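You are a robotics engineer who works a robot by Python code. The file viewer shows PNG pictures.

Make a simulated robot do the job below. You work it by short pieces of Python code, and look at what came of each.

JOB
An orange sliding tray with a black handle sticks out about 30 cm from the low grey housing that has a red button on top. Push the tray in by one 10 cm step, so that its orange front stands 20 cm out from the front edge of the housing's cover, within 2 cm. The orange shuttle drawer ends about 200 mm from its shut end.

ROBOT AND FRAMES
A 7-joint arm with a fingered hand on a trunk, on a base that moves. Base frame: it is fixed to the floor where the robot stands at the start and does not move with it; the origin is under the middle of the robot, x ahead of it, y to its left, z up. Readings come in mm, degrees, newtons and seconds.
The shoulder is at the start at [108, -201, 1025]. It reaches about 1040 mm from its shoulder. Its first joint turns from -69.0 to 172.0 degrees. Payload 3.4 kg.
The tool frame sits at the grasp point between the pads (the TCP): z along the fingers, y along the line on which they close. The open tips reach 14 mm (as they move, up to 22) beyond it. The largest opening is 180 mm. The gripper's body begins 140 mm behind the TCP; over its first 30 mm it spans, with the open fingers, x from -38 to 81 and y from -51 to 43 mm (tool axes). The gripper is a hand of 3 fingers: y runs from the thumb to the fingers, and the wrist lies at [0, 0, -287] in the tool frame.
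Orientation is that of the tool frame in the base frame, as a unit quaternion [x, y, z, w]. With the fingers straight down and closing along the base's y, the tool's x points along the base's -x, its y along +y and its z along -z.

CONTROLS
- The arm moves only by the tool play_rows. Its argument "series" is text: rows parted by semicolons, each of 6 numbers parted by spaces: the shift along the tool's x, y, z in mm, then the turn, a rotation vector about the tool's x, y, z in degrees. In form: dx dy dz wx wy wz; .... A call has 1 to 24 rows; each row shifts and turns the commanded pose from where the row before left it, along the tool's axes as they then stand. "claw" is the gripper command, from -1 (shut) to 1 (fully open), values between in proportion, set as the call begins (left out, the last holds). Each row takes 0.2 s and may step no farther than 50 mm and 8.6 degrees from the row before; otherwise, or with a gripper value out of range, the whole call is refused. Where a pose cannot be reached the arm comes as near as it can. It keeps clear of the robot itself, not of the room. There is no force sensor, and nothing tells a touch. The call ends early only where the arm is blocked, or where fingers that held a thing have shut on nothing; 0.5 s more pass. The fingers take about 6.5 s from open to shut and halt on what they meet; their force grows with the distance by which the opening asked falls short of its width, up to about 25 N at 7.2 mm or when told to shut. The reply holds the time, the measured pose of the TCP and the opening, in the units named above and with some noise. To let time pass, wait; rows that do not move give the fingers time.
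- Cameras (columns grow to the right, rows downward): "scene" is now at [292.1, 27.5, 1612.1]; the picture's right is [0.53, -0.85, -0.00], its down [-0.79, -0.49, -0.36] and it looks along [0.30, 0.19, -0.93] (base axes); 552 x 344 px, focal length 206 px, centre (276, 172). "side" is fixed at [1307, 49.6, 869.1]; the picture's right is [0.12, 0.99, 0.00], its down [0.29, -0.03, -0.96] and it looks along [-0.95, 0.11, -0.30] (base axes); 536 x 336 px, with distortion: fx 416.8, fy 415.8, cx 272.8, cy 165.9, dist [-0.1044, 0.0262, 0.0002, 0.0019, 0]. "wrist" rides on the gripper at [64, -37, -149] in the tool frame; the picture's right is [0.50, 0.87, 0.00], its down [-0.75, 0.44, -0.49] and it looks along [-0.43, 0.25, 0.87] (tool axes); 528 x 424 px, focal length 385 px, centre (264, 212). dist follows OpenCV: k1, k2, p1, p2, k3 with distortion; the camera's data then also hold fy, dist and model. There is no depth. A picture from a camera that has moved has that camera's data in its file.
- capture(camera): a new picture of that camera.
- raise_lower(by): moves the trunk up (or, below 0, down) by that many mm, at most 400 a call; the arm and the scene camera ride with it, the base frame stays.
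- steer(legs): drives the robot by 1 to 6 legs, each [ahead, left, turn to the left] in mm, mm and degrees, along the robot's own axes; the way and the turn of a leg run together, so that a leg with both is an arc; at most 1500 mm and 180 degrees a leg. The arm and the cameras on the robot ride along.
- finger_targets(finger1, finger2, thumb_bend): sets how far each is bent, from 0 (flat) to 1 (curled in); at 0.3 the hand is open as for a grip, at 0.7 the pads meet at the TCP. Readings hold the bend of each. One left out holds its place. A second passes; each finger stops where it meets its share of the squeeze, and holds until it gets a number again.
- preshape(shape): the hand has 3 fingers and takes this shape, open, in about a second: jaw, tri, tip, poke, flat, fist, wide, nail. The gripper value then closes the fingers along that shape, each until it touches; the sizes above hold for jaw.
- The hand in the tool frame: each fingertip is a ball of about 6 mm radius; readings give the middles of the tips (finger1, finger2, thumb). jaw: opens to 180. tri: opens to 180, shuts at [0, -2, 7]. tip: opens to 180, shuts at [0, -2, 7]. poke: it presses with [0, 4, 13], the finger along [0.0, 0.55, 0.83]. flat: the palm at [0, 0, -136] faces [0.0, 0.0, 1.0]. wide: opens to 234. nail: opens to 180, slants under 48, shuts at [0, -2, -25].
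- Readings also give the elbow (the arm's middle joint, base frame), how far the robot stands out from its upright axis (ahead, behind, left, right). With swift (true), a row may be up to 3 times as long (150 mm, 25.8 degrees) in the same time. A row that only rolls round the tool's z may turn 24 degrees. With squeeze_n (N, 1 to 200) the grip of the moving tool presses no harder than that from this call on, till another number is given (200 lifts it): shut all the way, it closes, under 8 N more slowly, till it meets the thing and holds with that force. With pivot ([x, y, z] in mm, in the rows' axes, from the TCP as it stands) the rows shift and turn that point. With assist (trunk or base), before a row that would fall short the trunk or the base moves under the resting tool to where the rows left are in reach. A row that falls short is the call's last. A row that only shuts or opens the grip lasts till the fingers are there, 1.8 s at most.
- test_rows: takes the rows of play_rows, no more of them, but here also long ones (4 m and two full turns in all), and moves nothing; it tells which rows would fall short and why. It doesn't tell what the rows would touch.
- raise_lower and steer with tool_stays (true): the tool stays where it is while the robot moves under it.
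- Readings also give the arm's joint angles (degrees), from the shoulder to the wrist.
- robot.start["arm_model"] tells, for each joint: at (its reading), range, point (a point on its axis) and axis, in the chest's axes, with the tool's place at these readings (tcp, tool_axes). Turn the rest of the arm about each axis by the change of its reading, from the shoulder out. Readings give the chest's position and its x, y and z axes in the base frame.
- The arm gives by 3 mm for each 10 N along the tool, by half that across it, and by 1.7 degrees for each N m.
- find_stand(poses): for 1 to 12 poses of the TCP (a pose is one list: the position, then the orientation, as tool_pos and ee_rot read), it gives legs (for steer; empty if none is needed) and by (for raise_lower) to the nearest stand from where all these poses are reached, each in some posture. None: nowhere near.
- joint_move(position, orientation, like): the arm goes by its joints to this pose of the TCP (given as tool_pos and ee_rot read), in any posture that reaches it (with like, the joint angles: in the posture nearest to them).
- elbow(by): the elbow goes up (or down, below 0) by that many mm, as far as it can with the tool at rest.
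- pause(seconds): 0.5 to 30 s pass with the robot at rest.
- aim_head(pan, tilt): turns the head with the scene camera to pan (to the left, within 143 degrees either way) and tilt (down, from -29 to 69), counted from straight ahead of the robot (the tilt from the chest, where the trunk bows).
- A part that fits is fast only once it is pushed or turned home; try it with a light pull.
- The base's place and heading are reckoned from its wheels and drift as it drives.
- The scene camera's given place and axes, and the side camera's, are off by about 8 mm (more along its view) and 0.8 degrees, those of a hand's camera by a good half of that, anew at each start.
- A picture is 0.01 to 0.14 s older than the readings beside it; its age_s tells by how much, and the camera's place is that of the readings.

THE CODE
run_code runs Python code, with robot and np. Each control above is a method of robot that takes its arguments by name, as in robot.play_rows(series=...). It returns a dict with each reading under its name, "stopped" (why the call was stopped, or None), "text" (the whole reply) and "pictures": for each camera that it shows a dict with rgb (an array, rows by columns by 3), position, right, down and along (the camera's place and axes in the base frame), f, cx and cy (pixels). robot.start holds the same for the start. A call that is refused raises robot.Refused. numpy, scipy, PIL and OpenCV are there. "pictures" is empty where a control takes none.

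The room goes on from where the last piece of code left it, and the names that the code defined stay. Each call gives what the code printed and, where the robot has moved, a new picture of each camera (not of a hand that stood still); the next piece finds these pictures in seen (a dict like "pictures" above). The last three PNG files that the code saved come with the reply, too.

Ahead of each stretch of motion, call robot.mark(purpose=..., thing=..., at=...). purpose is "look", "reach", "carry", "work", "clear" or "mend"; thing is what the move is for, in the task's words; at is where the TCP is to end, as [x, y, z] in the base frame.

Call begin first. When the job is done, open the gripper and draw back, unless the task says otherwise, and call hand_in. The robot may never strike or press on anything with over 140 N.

Request:
begin()

```text
The code runs in /workdir/runs/start0.
t: 0.0
tool_pos: [440.0, 52.1, 738.0]
ee_rot: [0.0, 1.0, 0.001, 0.0]
width: 180.0
shape: jaw
bend: [0.3, 0.3, 0.3]
fingertips: [[83.2, 47.8, 7.5], [-82.4, 46.7, 7.1], [0.0, -96.7, 7.2]]
joint angles: [83.1, 16.7, -69.3, 133.3, 81.0, -115.2, 20.4]
elbow: [457.5, -283.8, 880.6]
trunk travel left (down, up): [-136.0, 406.0]
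robot x, y, heading: [1.6, 4.6, -0.3]
stands out: [538.0, 281.0, 265.0, 366.0]
chest position: [93.8, -2.6, 1030.1]
chest axes: [[0.9536, 0.0007, -0.3009], [0.0, 1.0, 0.0024], [0.3009, -0.0022, 0.9536]]
head pan, tilt: [31.7, 68.8]
at 0 s; pictures: scene, wrist, side
```

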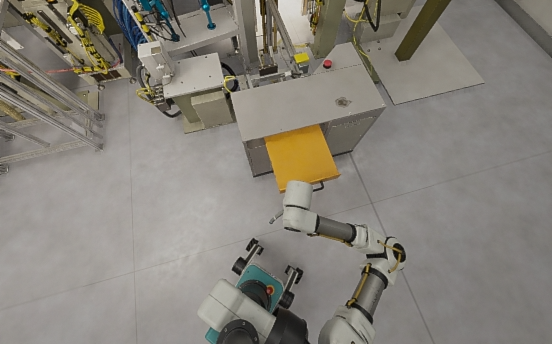

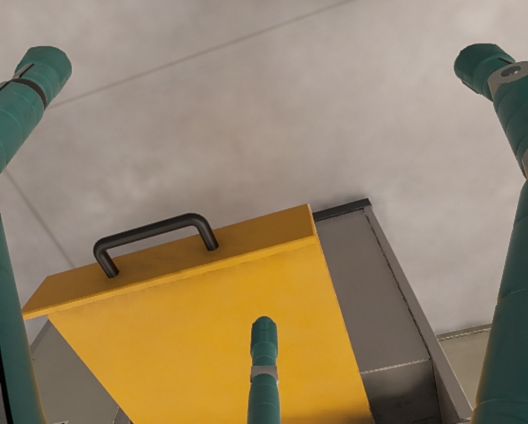

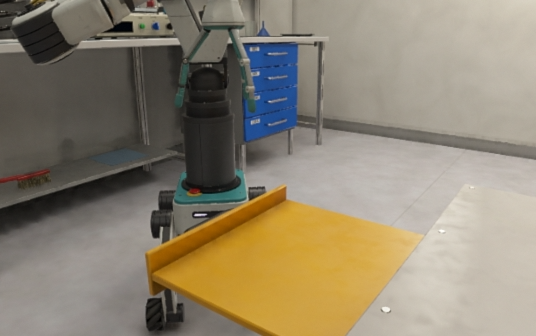

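```python
from PIL import Image
import cv2
S=robot.start
print(S.keys())
P0=S['pictures']
for k,p in P0.items():
    print(k,{a:b for a,b in p.items() if a!='rgb'})
    im=Image.fromarray(np.array(p['rgb']).astype(np.uint8))
    im.resize((im.width*3,im.height*3),Image.BICUBIC).save(k+'0.png')
print(S['arm_model'])
```

```text
dict_keys(['stopped', 'text', 't', 'tool_pos', 'ee_rot', 'width', 'shape', 'bend', 'fingertips', 'joint angles', 'elbow', 'trunk travel left (down, up)', 'robot x, y, heading', 'stands out', 'chest position', 'chest axes', 'head pan, tilt', 'pictures', 'arm_model'])
scene {'position': array([ 292.1,   27.5, 1612.1]), 'right': array([ 0.5253, -0.8509, -0.0045]), 'down': array([-0.7948, -0.4887, -0.3598]), 'along': array([ 0.3039,  0.1925, -0.933 ]), 'f': 205.5, 'cx': 276.0, 'cy': 172.0, 'age_s': 0.052}
wrist {'position': array([376.7,  14.3, 886.5]), 'right': array([-4.999e-01,  8.661e-01,  6.000e-04]), 'down': array([0.754 , 0.4348, 0.4925]), 'along': array([ 0.4261,  0.2467, -0.8704]), 'f': 385.4, 'cx': 264.0, 'cy': 212.0, 'age_s': 0.042}
side {'position': array([1307. ,   49.6,  869.1]), 'right': array([0.1166, 0.9932, 0.    ]), 'down': array([ 0.2936, -0.0345, -0.9553]), 'along': array([-0.9488,  0.1114, -0.2956]), 'f': 416.8, 'cx': 272.8, 'cy': 165.9, 'fy': 415.8, 'dist': array([-0.1044,  0.0262,  0.0002,  0.0019,  0.    ]), 'model': 'radial', 'age_s': 0.087}
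{'at': [83.14, 16.68, -69.31, 133.34, 80.98, -115.21, 20.4], 'range': [[-66.0, 170.0], [-23.0, 147.0], [-147.0, 147.0], [2.0, 144.0], [-164.0, 164.0], [-115.0, 115.0], [-172.0, 172.0]], 'point': [[15.0, -123.6, -0.2], [14.9, -198.6, 0.0], [124.8, -231.8, -12.6], [390.9, -280.6, -31.8], [371.2, -170.9, 7.4], [326.8, 57.4, 100.4], [343.6, 57.2, 48.0]], 'axis': [[-0.0007, -1.0, 0.0022], [-0.1148, -0.0021, -0.9934], [0.9514, -0.2879, -0.1093], [0.0064, -0.3364, 0.9417], [-0.429, 0.8497, 0.3064], [0.8931, 0.3482, 0.2847], [0.305, -0.0038, -0.9523]], 'slides': [False, False, False, False, False, False, False], 'tcp': [414.4, 56.3, -173.2], 'tool_axes': [[-0.9523, 0.0004, -0.305], [0.0015, 1.0, -0.0035], [0.305, -0.0038, -0.9523]]}
at 0 s; pictures: scene0.png, wrist0.png, side0.png
```

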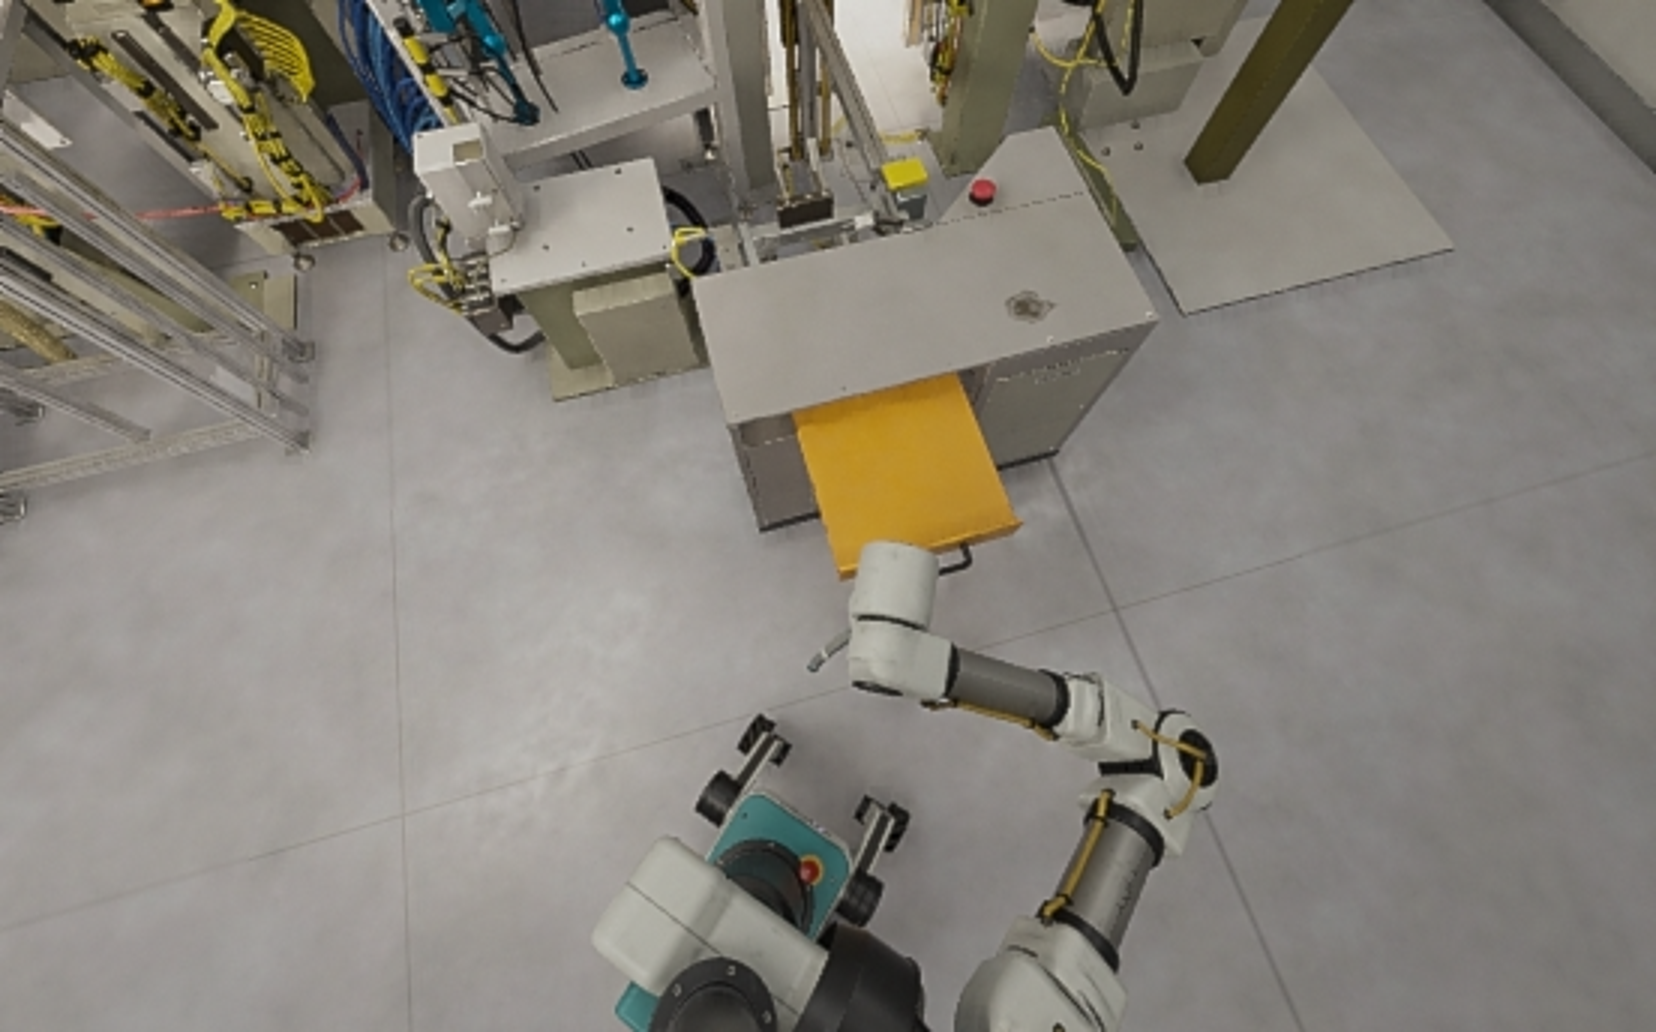

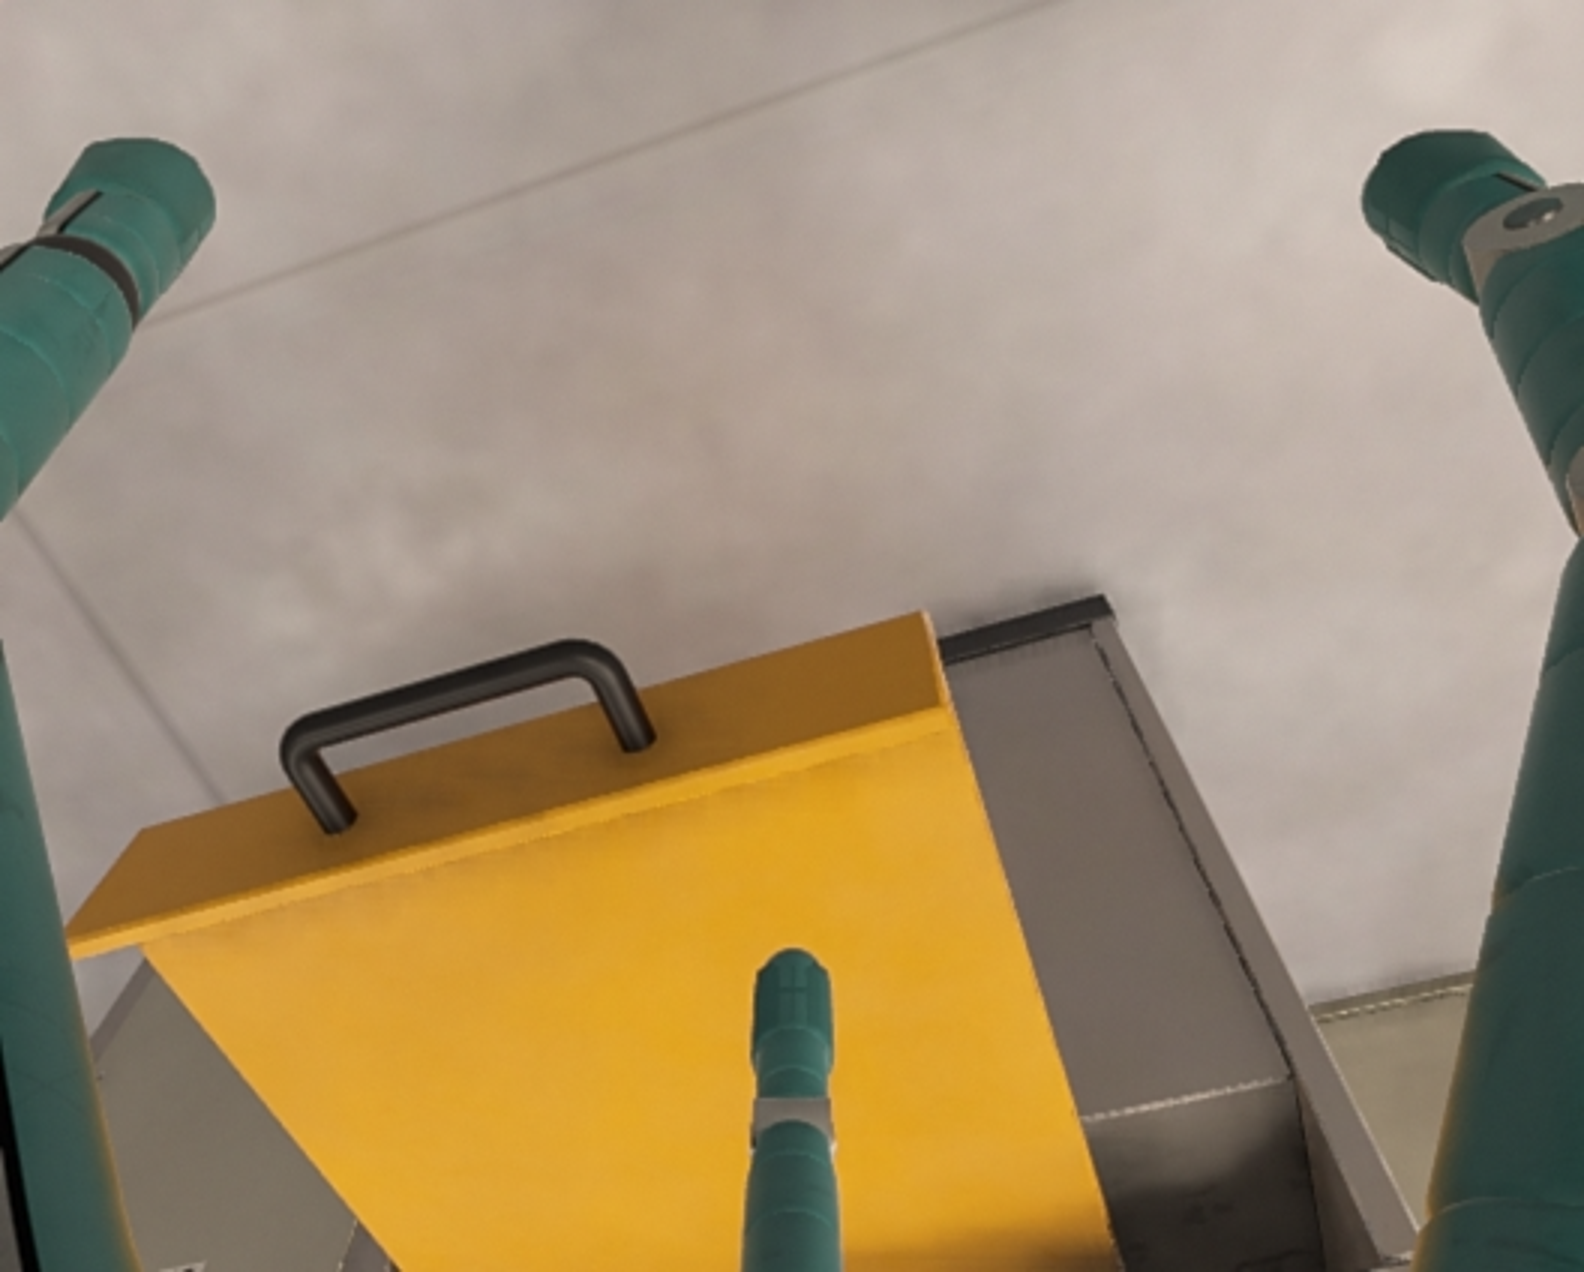

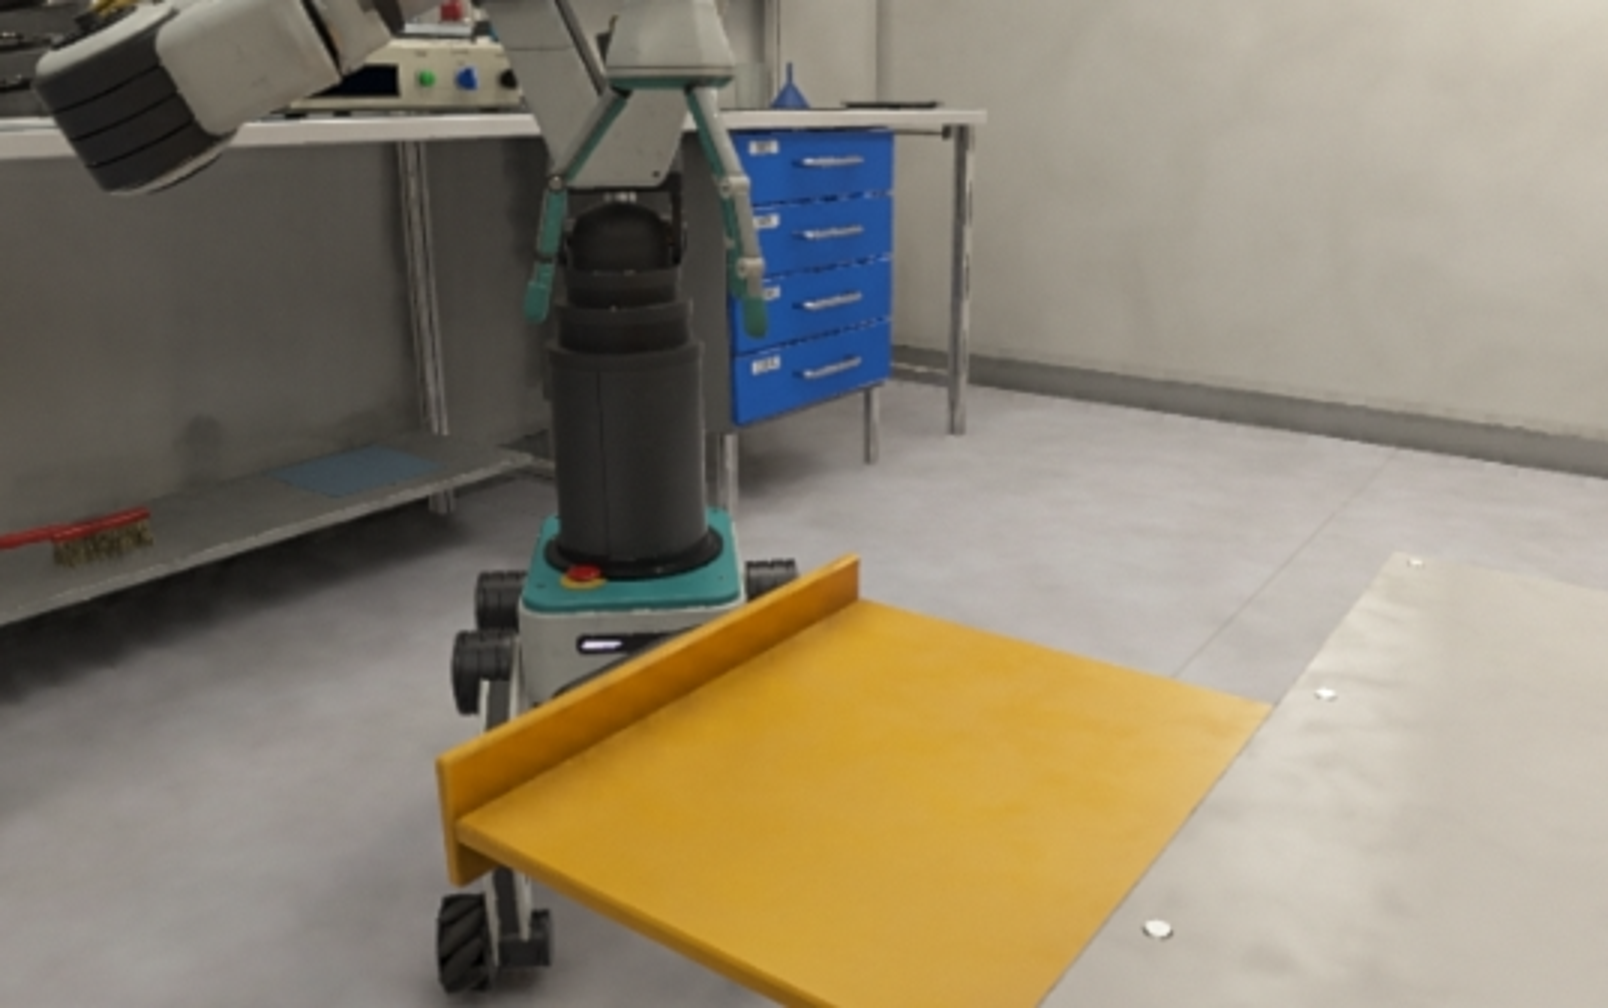

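```python
from PIL import ImageDraw
def ray(p,u,v):
    if 'dist' in p:
        K=np.array([[p['f'],0,p['cx']],[0,p['fy'],p['cy']],[0,0,1.]])
        x,y=cv2.undistortPoints(np.array([[[u,v]]],float),K,np.array(p['dist']))[0,0]
    else:
        x,y=(u-p['cx'])/p['f'],(v-p['cy'])/p['f']
    d=np.array(p['along'])+x*np.array(p['right'])+y*np.array(p['down'])
    return np.array(p['position'],float),d/np.linalg.norm(d)
def proj(p,X):
    d=np.array(X,float)-p['position']
    c=np.array([d@p['right'],d@p['down'],d@p['along']])
    if 'dist' in p:
        K=np.array([[p['f'],0,p['cx']],[0,p['fy'],p['cy']],[0,0,1.]])
        return cv2.projectPoints(c[None],np.zeros(3),np.zeros(3),K,np.array(p['dist']))[0][0,0]
    return np.array([p['cx']+p['f']*c[0]/c[2],p['cy']+p['f']*c[1]/c[2]])
def tri(rs):
    A=np.zeros((3,3));b=np.zeros(3)
    for o,d in rs:
        M=np.eye(3)-np.outer(d,d);A+=M;b+=M@o
    X=np.linalg.solve(A,b)
    return X.round(1),[round(float(np.linalg.norm(np.cross(X-o,d))),1) for o,d in rs]
def onz(r,z):
    o,d=r;return o+d*(z-o[2])/d[2]
def crops(items,name,half=20,s=10):
    n=len(items);cols=min(n,4);rows=(n+cols-1)//cols
    W=2*half*s
    out=Image.new('RGB',(cols*W,rows*W))
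    for i,(p,u,v) in enumerate(items):
        im=Image.fromarray(np.array(p['rgb']).astype(np.uint8)).crop((u-half,v-half,u+half,v+half)).resize((W,W),Image.BICUBIC)
        d=ImageDraw.Draw(im)
        for k in range(-half,half+1):
            if (u+k)%5==0: d.line([((k+half)*s,0),((k+half)*s,8)],fill=(255,0,0)); d.text(((k+half)*s-8,9),str(u+k),fill=(255,0,0))
            if (v+k)%5==0: d.line([(0,(k+half)*s),(8,(k+half)*s)],fill=(255,0,0)); d.text((10,(k+half)*s-5),str(v+k),fill=(255,0,0))
        d.rectangle([0,0,W-1,W-1],outline=(0,0,0))
        out.paste(im,((i%cols)*W,(i//cols)*W))
    out.save(name)
sc,wr,sd=P0['scene'],P0['wrist'],P0['side']
print('TL',tri([ray(wr,942/3,705/3),ray(sd,848/3,555/3),ray(sc,840/3,578/3)]))
print('TR',tri([ray(wr,67/3,935/3),ray(sd,438/3,760/3),ray(sc,1021/3,523/3)]))
print('BR',tri([ray(wr,141/3,830/3),ray(sd,450/3,880/3)]))
print('cover corner',tri([ray(sd,1397/3,552/3),ray(sc,727/3,425/3)]))
crops([(wr,312,222),(wr,32,300),(wr,205,235),(wr,105,260),(sd,283,193),(sd,152,265),(sd,155,285),(sd,468,190),(sd,428,232),(sc,285,185),(sc,330,178),(sc,255,138)],'c.png')
```

```text
TL (array([532.3, 159.1, 583.8]), [9.4, 3.3, 8.5])
TR (array([784.4, -63.3, 579.3]), [13.4, 6.5, 12.4])
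BR (array([772.8, -67.3, 512.8]), [1.9, 1.9])
cover corner (array([665.8, 476. , 624.9]), [5.1, 5.1])
at 0 s; pictures: c.png
```

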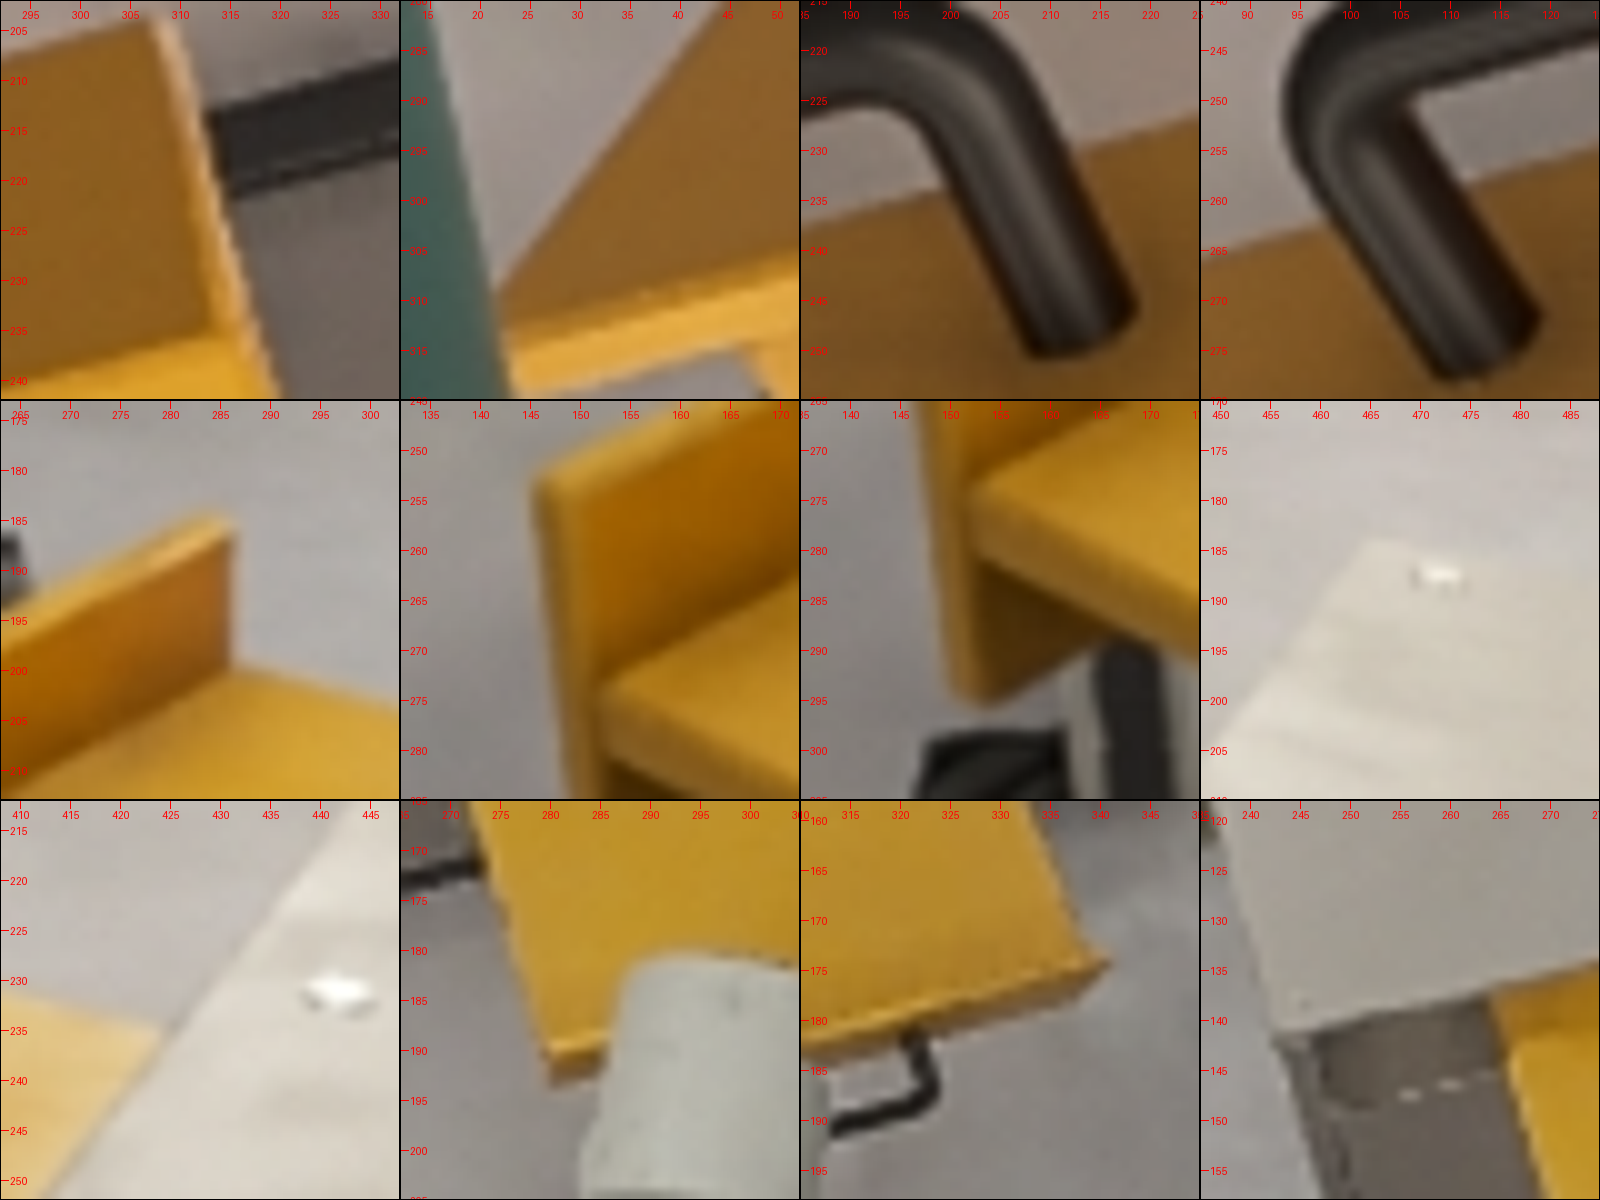

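```python
from scipy.spatial.transform import Rotation as Rot
R0=Rot.from_quat(S['ee_rot']);t0=np.array(S['tool_pos'])
for f in S['fingertips']:
    X=t0+R0.apply(f);print(X,proj(sd,X),proj(wr,X),proj(sc,X))
crops([(sd,180,98),(sd,250,100),(wr,50,280),(wr,365,207),(sc,380,108),(sc,350,150),(sc,257,172),(sc,275,217),(sd,365,316),(sd,390,300),(sc,238,98),(sc,282,130)],'c.png')
```

```text
[356.8         99.91490439 730.5956149 ] [246.17237095 101.03204146] [482.2521161  70.2438124] [270.3192462  227.29780109]
[522.4         98.81410659 730.99341411] [250.4076818  113.36983825] [264.4748238  335.62149856] [290.57902179 194.48969392]
[440.         -44.58540661 730.60661459] [178.54272365 108.38177384] [48.74206678 69.81091467] [310.42948281 228.54260168]
at 0 s; pictures: c.png
```

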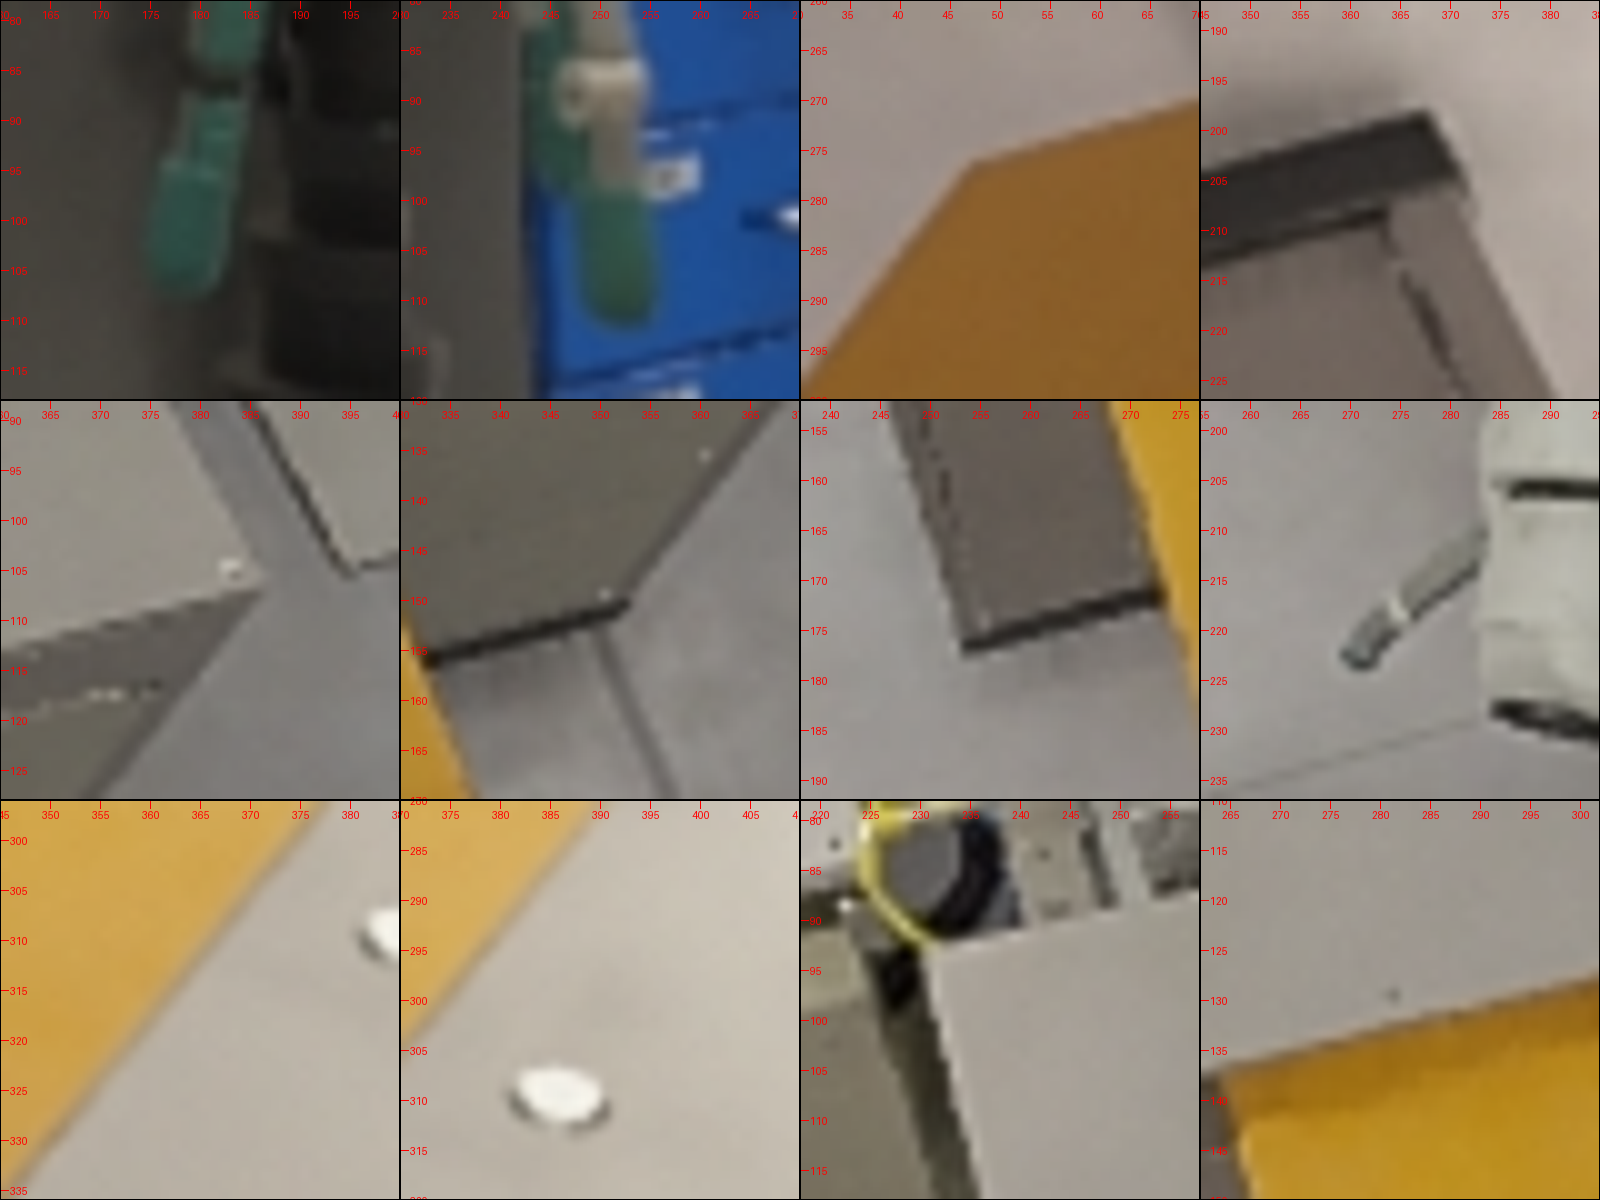

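```python
from scipy.optimize import least_squares
def adj(p,c):
    q=dict(p)
    B=np.array([p['right'],p['down'],p['along']]).T
    B2=B@Rot.from_rotvec(np.radians(c[3:])).as_matrix()
    q['position']=p['position']+B@c[:3]
    q['right'],q['down'],q['along']=B2.T
    return q
names='ox oy th W zt zb T D zc cl cr Df fl fr hz hw hd hc s2 sin s3'.split()
x0=np.array([660,48,48.5,340,582,512,8,300,620,320,-500,300,320,-500,548,60,40,0,110,15,-100.]+[0]*18)
tips=[t0+R0.apply(f) for f in S['fingertips']]
def model(x):
    m=dict(zip(names,x));th=np.radians(m['th'])
    a=np.array([np.cos(th),np.sin(th),0]);l=np.array([-np.sin(th),np.cos(th),0])
    o=np.array([m['ox'],m['oy'],0])
    Pt=lambda d,s,z:o+a*d+l*s+np.array([0,0,z])
    return m,a,l,Pt
def lined(p,A,B,uv):
    # distance of pixel from the projected 3D line
    o,d=ray(p,*uv);n=np.cross(A-o,B-o);n/=np.linalg.norm(n)
    return (n@d)*p['f']
def res(x,verbose=False):
    m,a,l,Pt=model(x);n=len(names)
    c=x[n:].reshape(3,6)
    C,Wc,Sd=adj(sc,c[0]),adj(wr,c[1]),adj(sd,c[2])
    h=m['W']/2
    ob=[(Wc,Pt(0,h,m['zt']),(316,234.8),1),(Wc,Pt(0,h,m['zb']),(309,203.3),1),(Wc,Pt(0,-h,m['zt']),(18.5,314.5),1.5),(Wc,Pt(0,-h,m['zb']),(47.3,276.2),1),
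        (Sd,Pt(0,h,m['zt']),(283.7,184),.8),(Sd,Pt(m['T'],h,m['zt']),(286.9,185.3),.8),(Sd,Pt(0,-h,m['zt']),(145,252.6),.8),(Sd,Pt(m['T'],-h,m['zt']),(149.5,255),1),(Sd,Pt(0,-h,m['zb']),(149.6,295),.8),(Sd,Pt(m['T'],-h,m['zb']),(153.5,297),1),
        (C,Pt(0,h,m['zt']),(279,191),.7),(C,Pt(0,h,m['zb']),(280,194),.7),(C,Pt(0,-h,m['zt']),(341.3,174.6),.7),(C,Pt(0,-h,m['zb']),(337.3,178.5),.7),
        (C,Pt(m['D'],m['cl'],m['zc']),(242.3,141.8),.7),(Sd,Pt(m['D'],m['cl'],m['zc']),(464.7,183.6),.8),(C,Pt(m['D'],m['cr'],m['zc']),(386.3,106.6),.7),
        (C,Pt(m['Df'],m['fl'],0),(253.2,177.7),.7),(Wc,Pt(m['Df'],m['fl'],0),(367.7,197.8),1),(C,Pt(m['Df'],m['fr'],0),(352.3,151.7),.7),
        (C,Pt(m['D']+m['sin'],m['s2'],m['zc']+1),(281.2,129.3),.7),(Sd,Pt(m['D']+m['sin'],m['s2'],m['zc']+1),(441.8,231),.7),(Sd,Pt(m['D']+m['sin'],m['s3'],m['zc']+1),(385.8,309.6),.7),
        (Wc,Pt(0,m['hc']+m['hw'],m['hz']),(213,247.5),1),(Wc,Pt(0,m['hc']-m['hw'],m['hz']),(113.6,274.3),1),(C,Pt(0,m['hc']-m['hw'],m['hz']),(321,181.3),.8),
        (Wc,Pt(-m['hd'],m['hc']+m['hw'],m['hz']),(197.5,216),1.5),(Wc,Pt(-m['hd'],m['hc']-m['hw'],m['hz']),(95,246.5),1.5),(C,Pt(-m['hd'],m['hc']-m['hw'],m['hz']),(323.7,188),.8),
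        (Sd,tips[2],(178.2,104.5),1),(Sd,tips[1],(252,108.8),1),(C,tips[0],(270.9,222.4),1),(Wc,tips[1],(264.3,330),3)]
    r=[]
    for p,X,uv,s in ob:
        e=(proj(p,X)-uv);r+=list(e/s)
        if verbose: print(uv,e.round(1))
    A,B=Pt(m['D'],0,m['zc']),Pt(m['D'],100,m['zc'])
    for p,uv in [(Sd,(347,335)),(Sd,(378.5,296)),(Sd,(426,235)),(C,(265,135.9)),(C,(302,127))]:
        r.append(lined(p,A,B,uv)/.8)
        if verbose: print(uv,r[-1])
    r+=[(m['Df']-m['D'])/15,(m['fl']-m['cl'])/8,(m['fr']-m['cr'])/8]
    for k,s in enumerate([1,.6,1]):
        r+=list(c[k]/(np.array([5,5,8,.5,.5,.5])*s))
    return np.array(r)
sol=least_squares(res,x0);res(sol.x,True)
cov=np.linalg.inv(sol.jac.T@sol.jac)
for n_,v,s in zip(names,sol.x,np.sqrt(np.diag(cov))):print(n_,round(v,1),round(s,1))
print(sol.x[len(names):].reshape(3,6).round(2),sol.cost)
```

```text
(316, 234.8) [0.3 0.9]
(309, 203.3) [ 0.2 -0.7]
(18.5, 314.5) [-1.   0.6]
(47.3, 276.2) [ 0.2 -0.3]
(283.7, 184) [-0.5  0.5]
(286.9, 185.3) [0.1 0.1]
(145, 252.6) [-0.1  0.5]
(149.5, 255) [-0.5 -0. ]
(149.6, 295) [ 0.4 -0.4]
(153.5, 297) [ 0.5 -0.2]
(279, 191) [0.6 0.1]
(280, 194) [-0.5  0.3]
(341.3, 174.6) [-0.2 -0.3]
(337.3, 178.5) [ 0.3 -0.1]
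(242.3, 141.8) [-0.  0.]
(464.7, 183.6) [ 0.3 -0.1]
(386.3, 106.6) [ 0.2 -0.3]
(253.2, 177.7) [0.2 0. ]
(367.7, 197.8) [-0.1  0. ]
(352.3, 151.7) [-0.4  0. ]
(281.2, 129.3) [-0.1  0.4]
(441.8, 231) [-0.   0.1]
(385.8, 309.6) [0. 0.]
(213, 247.5) [-0.3 -0.1]
(113.6, 274.3) [-0.1  0.1]
(321, 181.3) [-0.1 -0.1]
(197.5, 216) [0.6 0.4]
(95, 246.5) [-0.1 -0.5]
(323.7, 188) [-0.2  0.3]
(178.2, 104.5) [ 0.6 -0.5]
(252, 108.8) [-0.7 -0.1]
(270.9, 222.4) [-0.1  0.2]
(264.3, 330) [ 0.2 -0.8]
(347, 335) -0.0926217191709697
(378.5, 296) 0.213223533905063
(426, 235) 0.13910746755781445
(265, 135.9) 0.3354910596134365
(302, 127) 0.07923189757937973
ox 653.7 2.2
oy 45.5 1.4
th 47.8 0.2
W 340.9 2.4
zt 577.7 1.8
zb 509.7 2.2
T 8.9 1.4
D 316.0 2.3
zc 609.2 2.7
cl 294.1 3.9
cr -571.8 6.1
Df 314.0 3.6
fl 299.4 3.6
fr -577.1 6.9
hz 548.1 2.5
hw 60.4 0.8
hd 41.0 1.4
hc -2.0 1.2
s2 67.8 3.4
sin 15.4 0.8
s3 -140.0 3.2
[[-0.82  4.9  -1.06 -0.9  -0.18 -0.45]
 [ 0.54  1.21 -6.73 -0.09 -0.11  0.11]
 [-1.61  3.69  5.44 -0.32 -0.03  0.04]] 9.808387961721778
at 0 s; pictures: none, as the robot has not moved
```

```python
m,a,l,Pt=model(sol.x);cams=sol.x[len(names):].reshape(3,6)
ez=np.array([0,0,1.])
def Rtool(t):
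    t=np.radians(t);z=a*np.sin(t)-ez*np.cos(t);y=a*np.cos(t)+ez*np.sin(t)
    return Rot.from_matrix(np.array([np.cross(y,z),y,z]).T)
def rows(p,R,poses):
    out=[]
    for q,Q in poses:
        out.append(list(R.inv().apply(q-p))+list(np.degrees((R.inv()*Q).as_rotvec())));p,R=q,Q
    return '; '.join(' '.join('%.2f'%v for v in r) for r in out)
R1=Rtool(45)
pre=Pt(-45,105,548)
def bez(p0,p1,p2,Ra,Rb,n):
    rv=(Ra.inv()*Rb).as_rotvec();out=[]
    for i in range(1,n+1):
        u=i/n;u=u*u*(3-2*u)
        out.append(((1-u)**2*p0+2*u*(1-u)*p1+u*u*p2,Ra*Rot.from_rotvec(rv*u)))
    return out
app=bez(t0,Pt(-115,112,570),pre,R0,R1,15)
ser=rows(t0,R0,app+[(Pt(d,105,548),R1) for d in (0,50,105)])
print(ser)
print(robot.test_rows(series=ser)['text'])
```

```text
-1.36 -0.42 4.26 -0.55 -0.21 0.51; -3.80 -1.14 11.73 -1.53 -0.60 1.43; -5.72 -1.76 17.41 -2.37 -0.92 2.21; -7.09 -2.23 21.17 -3.06 -1.19 2.85; -7.93 -2.47 23.09 -3.59 -1.39 3.35; -8.26 -2.36 23.39 -3.97 -1.54 3.71; -8.13 -1.81 22.42 -4.20 -1.63 3.92; -7.58 -0.85 20.56 -4.27 -1.66 3.99; -6.65 0.38 18.17 -4.20 -1.63 3.92; -5.43 1.65 15.56 -3.97 -1.54 3.71; -4.07 2.68 12.89 -3.59 -1.39 3.35; -2.73 3.23 10.23 -3.06 -1.19 2.85; -1.58 3.11 7.54 -2.37 -0.92 2.21; -0.74 2.29 4.73 -1.53 -0.60 1.43; -0.20 0.86 1.66 -0.55 -0.21 0.51; -0.00 31.82 31.82 -0.00 0.00 -0.00; 0.00 35.36 35.36 0.00 0.00 0.00; -0.00 38.89 38.89 0.00 0.00 0.00
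every row is in reach
fingertips at the last pose, as now bent (base frame): [[611.0, 280.0, 577.0], [734.0, 168.0, 578.0], [604.0, 148.0, 476.0]]
at 0 s; pictures: scene, wrist, side
```

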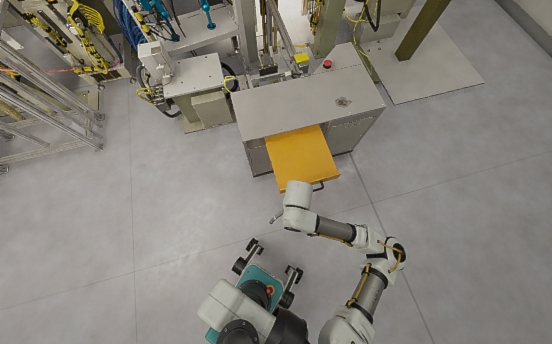

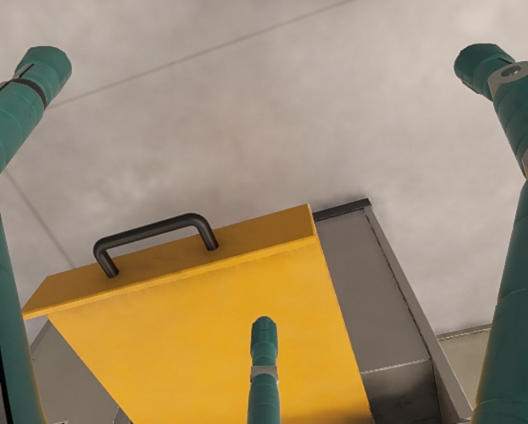

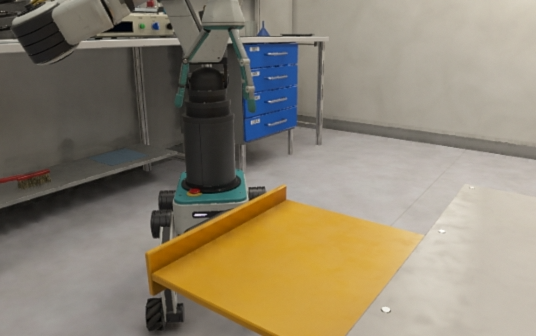

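```python
robot.mark(purpose="reach",thing="orange sliding tray",at=[round(float(v),1) for v in pre])
r=robot.preshape(shape="poke");print(r['text'])
```

```text
t: 1.6
tool_pos: [440.4, 52.1, 738.1]
ee_rot: [0.0, 1.0, 0.001, -0.001]
width: 0.2
shape: poke
bend: [0.74, 0.74, 0.7]
fingertips: [[12.5, 6.8, -41.3], [-13.0, 7.1, -41.5], [0.2, 7.3, 7.4]]
joint angles: [83.1, 16.7, -69.2, 133.3, 81.0, -115.1, 20.3]
elbow: [457.5, -283.8, 880.6]
trunk travel left (down, up): [-136.0, 406.0]
robot x, y, heading: [1.6, 4.6, -0.3]
stands out: [538.0, 281.0, 265.0, 366.0]
chest position: [93.8, -2.6, 1030.1]
chest axes: [[0.9536, 0.0007, -0.3009], [0.0, 1.0, 0.0024], [0.3009, -0.0022, 0.9536]]
head pan, tilt: [31.7, 68.8]
at 2 s; pictures: scene, wrist, side
```

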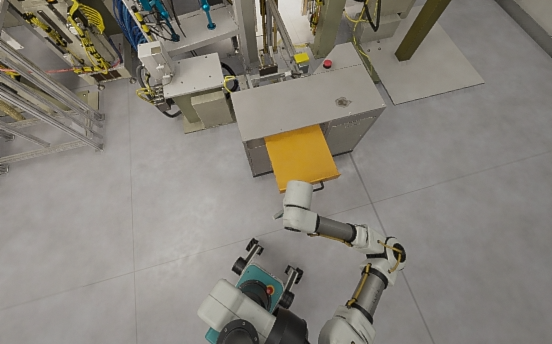

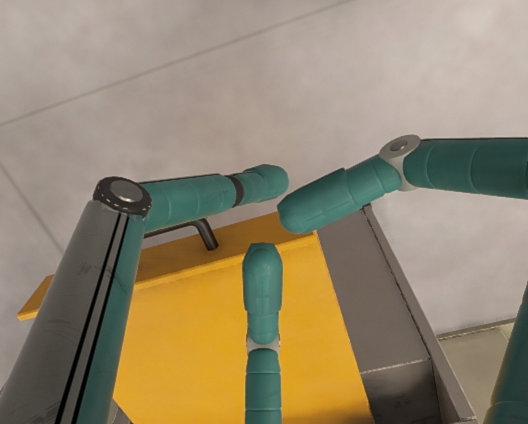

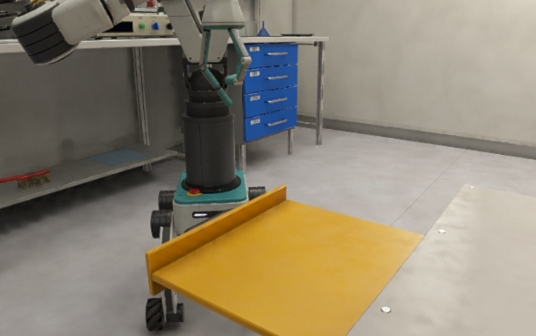

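```python
r=robot.play_rows(series=rows(t0,R0,app));print(r['text'])
def tray(X):
    d=np.array(X)-Pt(0,0,0);return np.array([d@a,d@l,d[2]]).round(1)
def tip(r): return np.array(r['tool_pos'])+Rot.from_quat(r['ee_rot']).apply(r['fingertips'][2])
print(tray(r['tool_pos']),tray(tip(r)),R1.as_quat())
r_pre=r
```

```text
t: 5.7
tool_pos: [544.4, 83.3, 547.8]
ee_rot: [0.332, 0.863, 0.356, 0.137]
width: 0.2
shape: poke
bend: [0.74, 0.74, 0.7]
fingertips: [[14.2, 7.7, -46.2], [-14.5, 9.1, -46.4], [0.0, -0.3, 6.3]]
joint angles: [43.2, 35.0, -75.7, 122.5, 7.7, -56.2, 37.7]
elbow: [260.0, -398.5, 729.8]
joints allow a turn about the tool's z of: [160.0, -290.0]
trunk travel left (down, up): [-136.0, 406.0]
robot x, y, heading: [1.6, 4.6, -0.3]
stands out: [590.0, 281.0, 265.0, 472.0]
chest position: [93.3, -3.4, 1029.9]
chest axes: [[0.9537, 0.001, -0.3007], [0.0, 1.0, 0.0033], [0.3007, -0.0032, 0.9537]]
head pan, tilt: [31.7, 68.8]
[-45.5 106.3 547.8] [-41.2 106.3 543.1] [0.33280379 0.86185557 0.35699227 0.13785184]
at 6 s; pictures: scene, wrist, side
```

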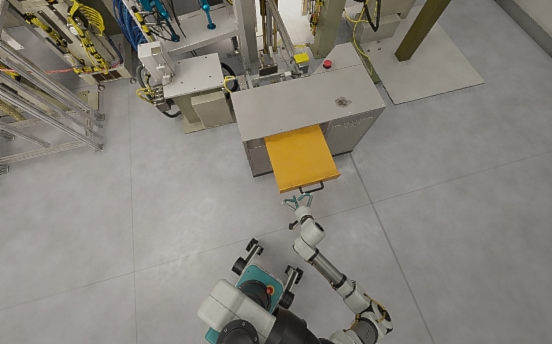

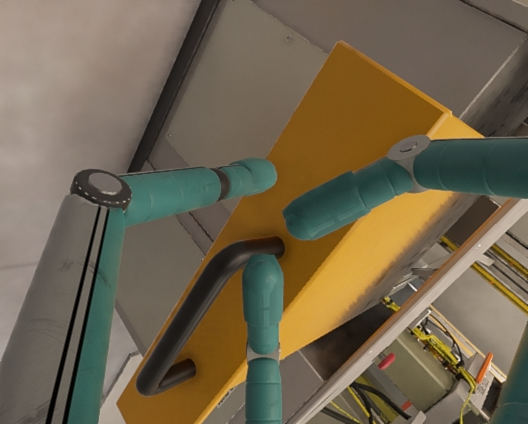

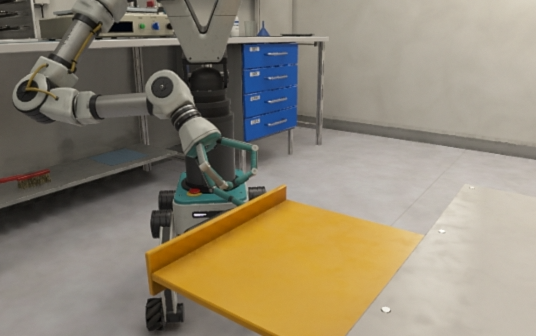

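```python
P1=dict(seen)
def overlay(p,c,name,shift=0,s=3):
    q=adj(p,c);im=Image.fromarray(np.array(p['rgb']).astype(np.uint8));im=im.resize((im.width*s,im.height*s),Image.BICUBIC)
    d=ImageDraw.Draw(im);h=m['W']/2
    def pl(pts,col):
        P=[]
        for A,B in zip(pts[:-1],pts[1:]):
            P+=[tuple(proj(q,A+(B-A)*u)*s) for u in np.linspace(0,1,12)]
        d.line(P,fill=col,width=1)
    pl([Pt(shift,h,m['zt']),Pt(shift,-h,m['zt']),Pt(shift,-h,m['zb']),Pt(shift,h,m['zb']),Pt(shift,h,m['zt'])],(255,0,0))
    pl([Pt(shift,m['hc']+m['hw'],m['hz']),Pt(shift-m['hd'],m['hc']+m['hw'],m['hz']),Pt(shift-m['hd'],m['hc']-m['hw'],m['hz']),Pt(shift,m['hc']-m['hw'],m['hz'])],(0,255,0))
    pl([Pt(m['D'],m['cl'],m['zc']),Pt(m['D'],-200,m['zc'])],(0,0,255))
    im.save(name)
overlay(P1['wrist'],cams[1],'w.png');overlay(P1['scene'],cams[0],'s.png')
```

```text
at 6 s; pictures: w.png, s.png
```

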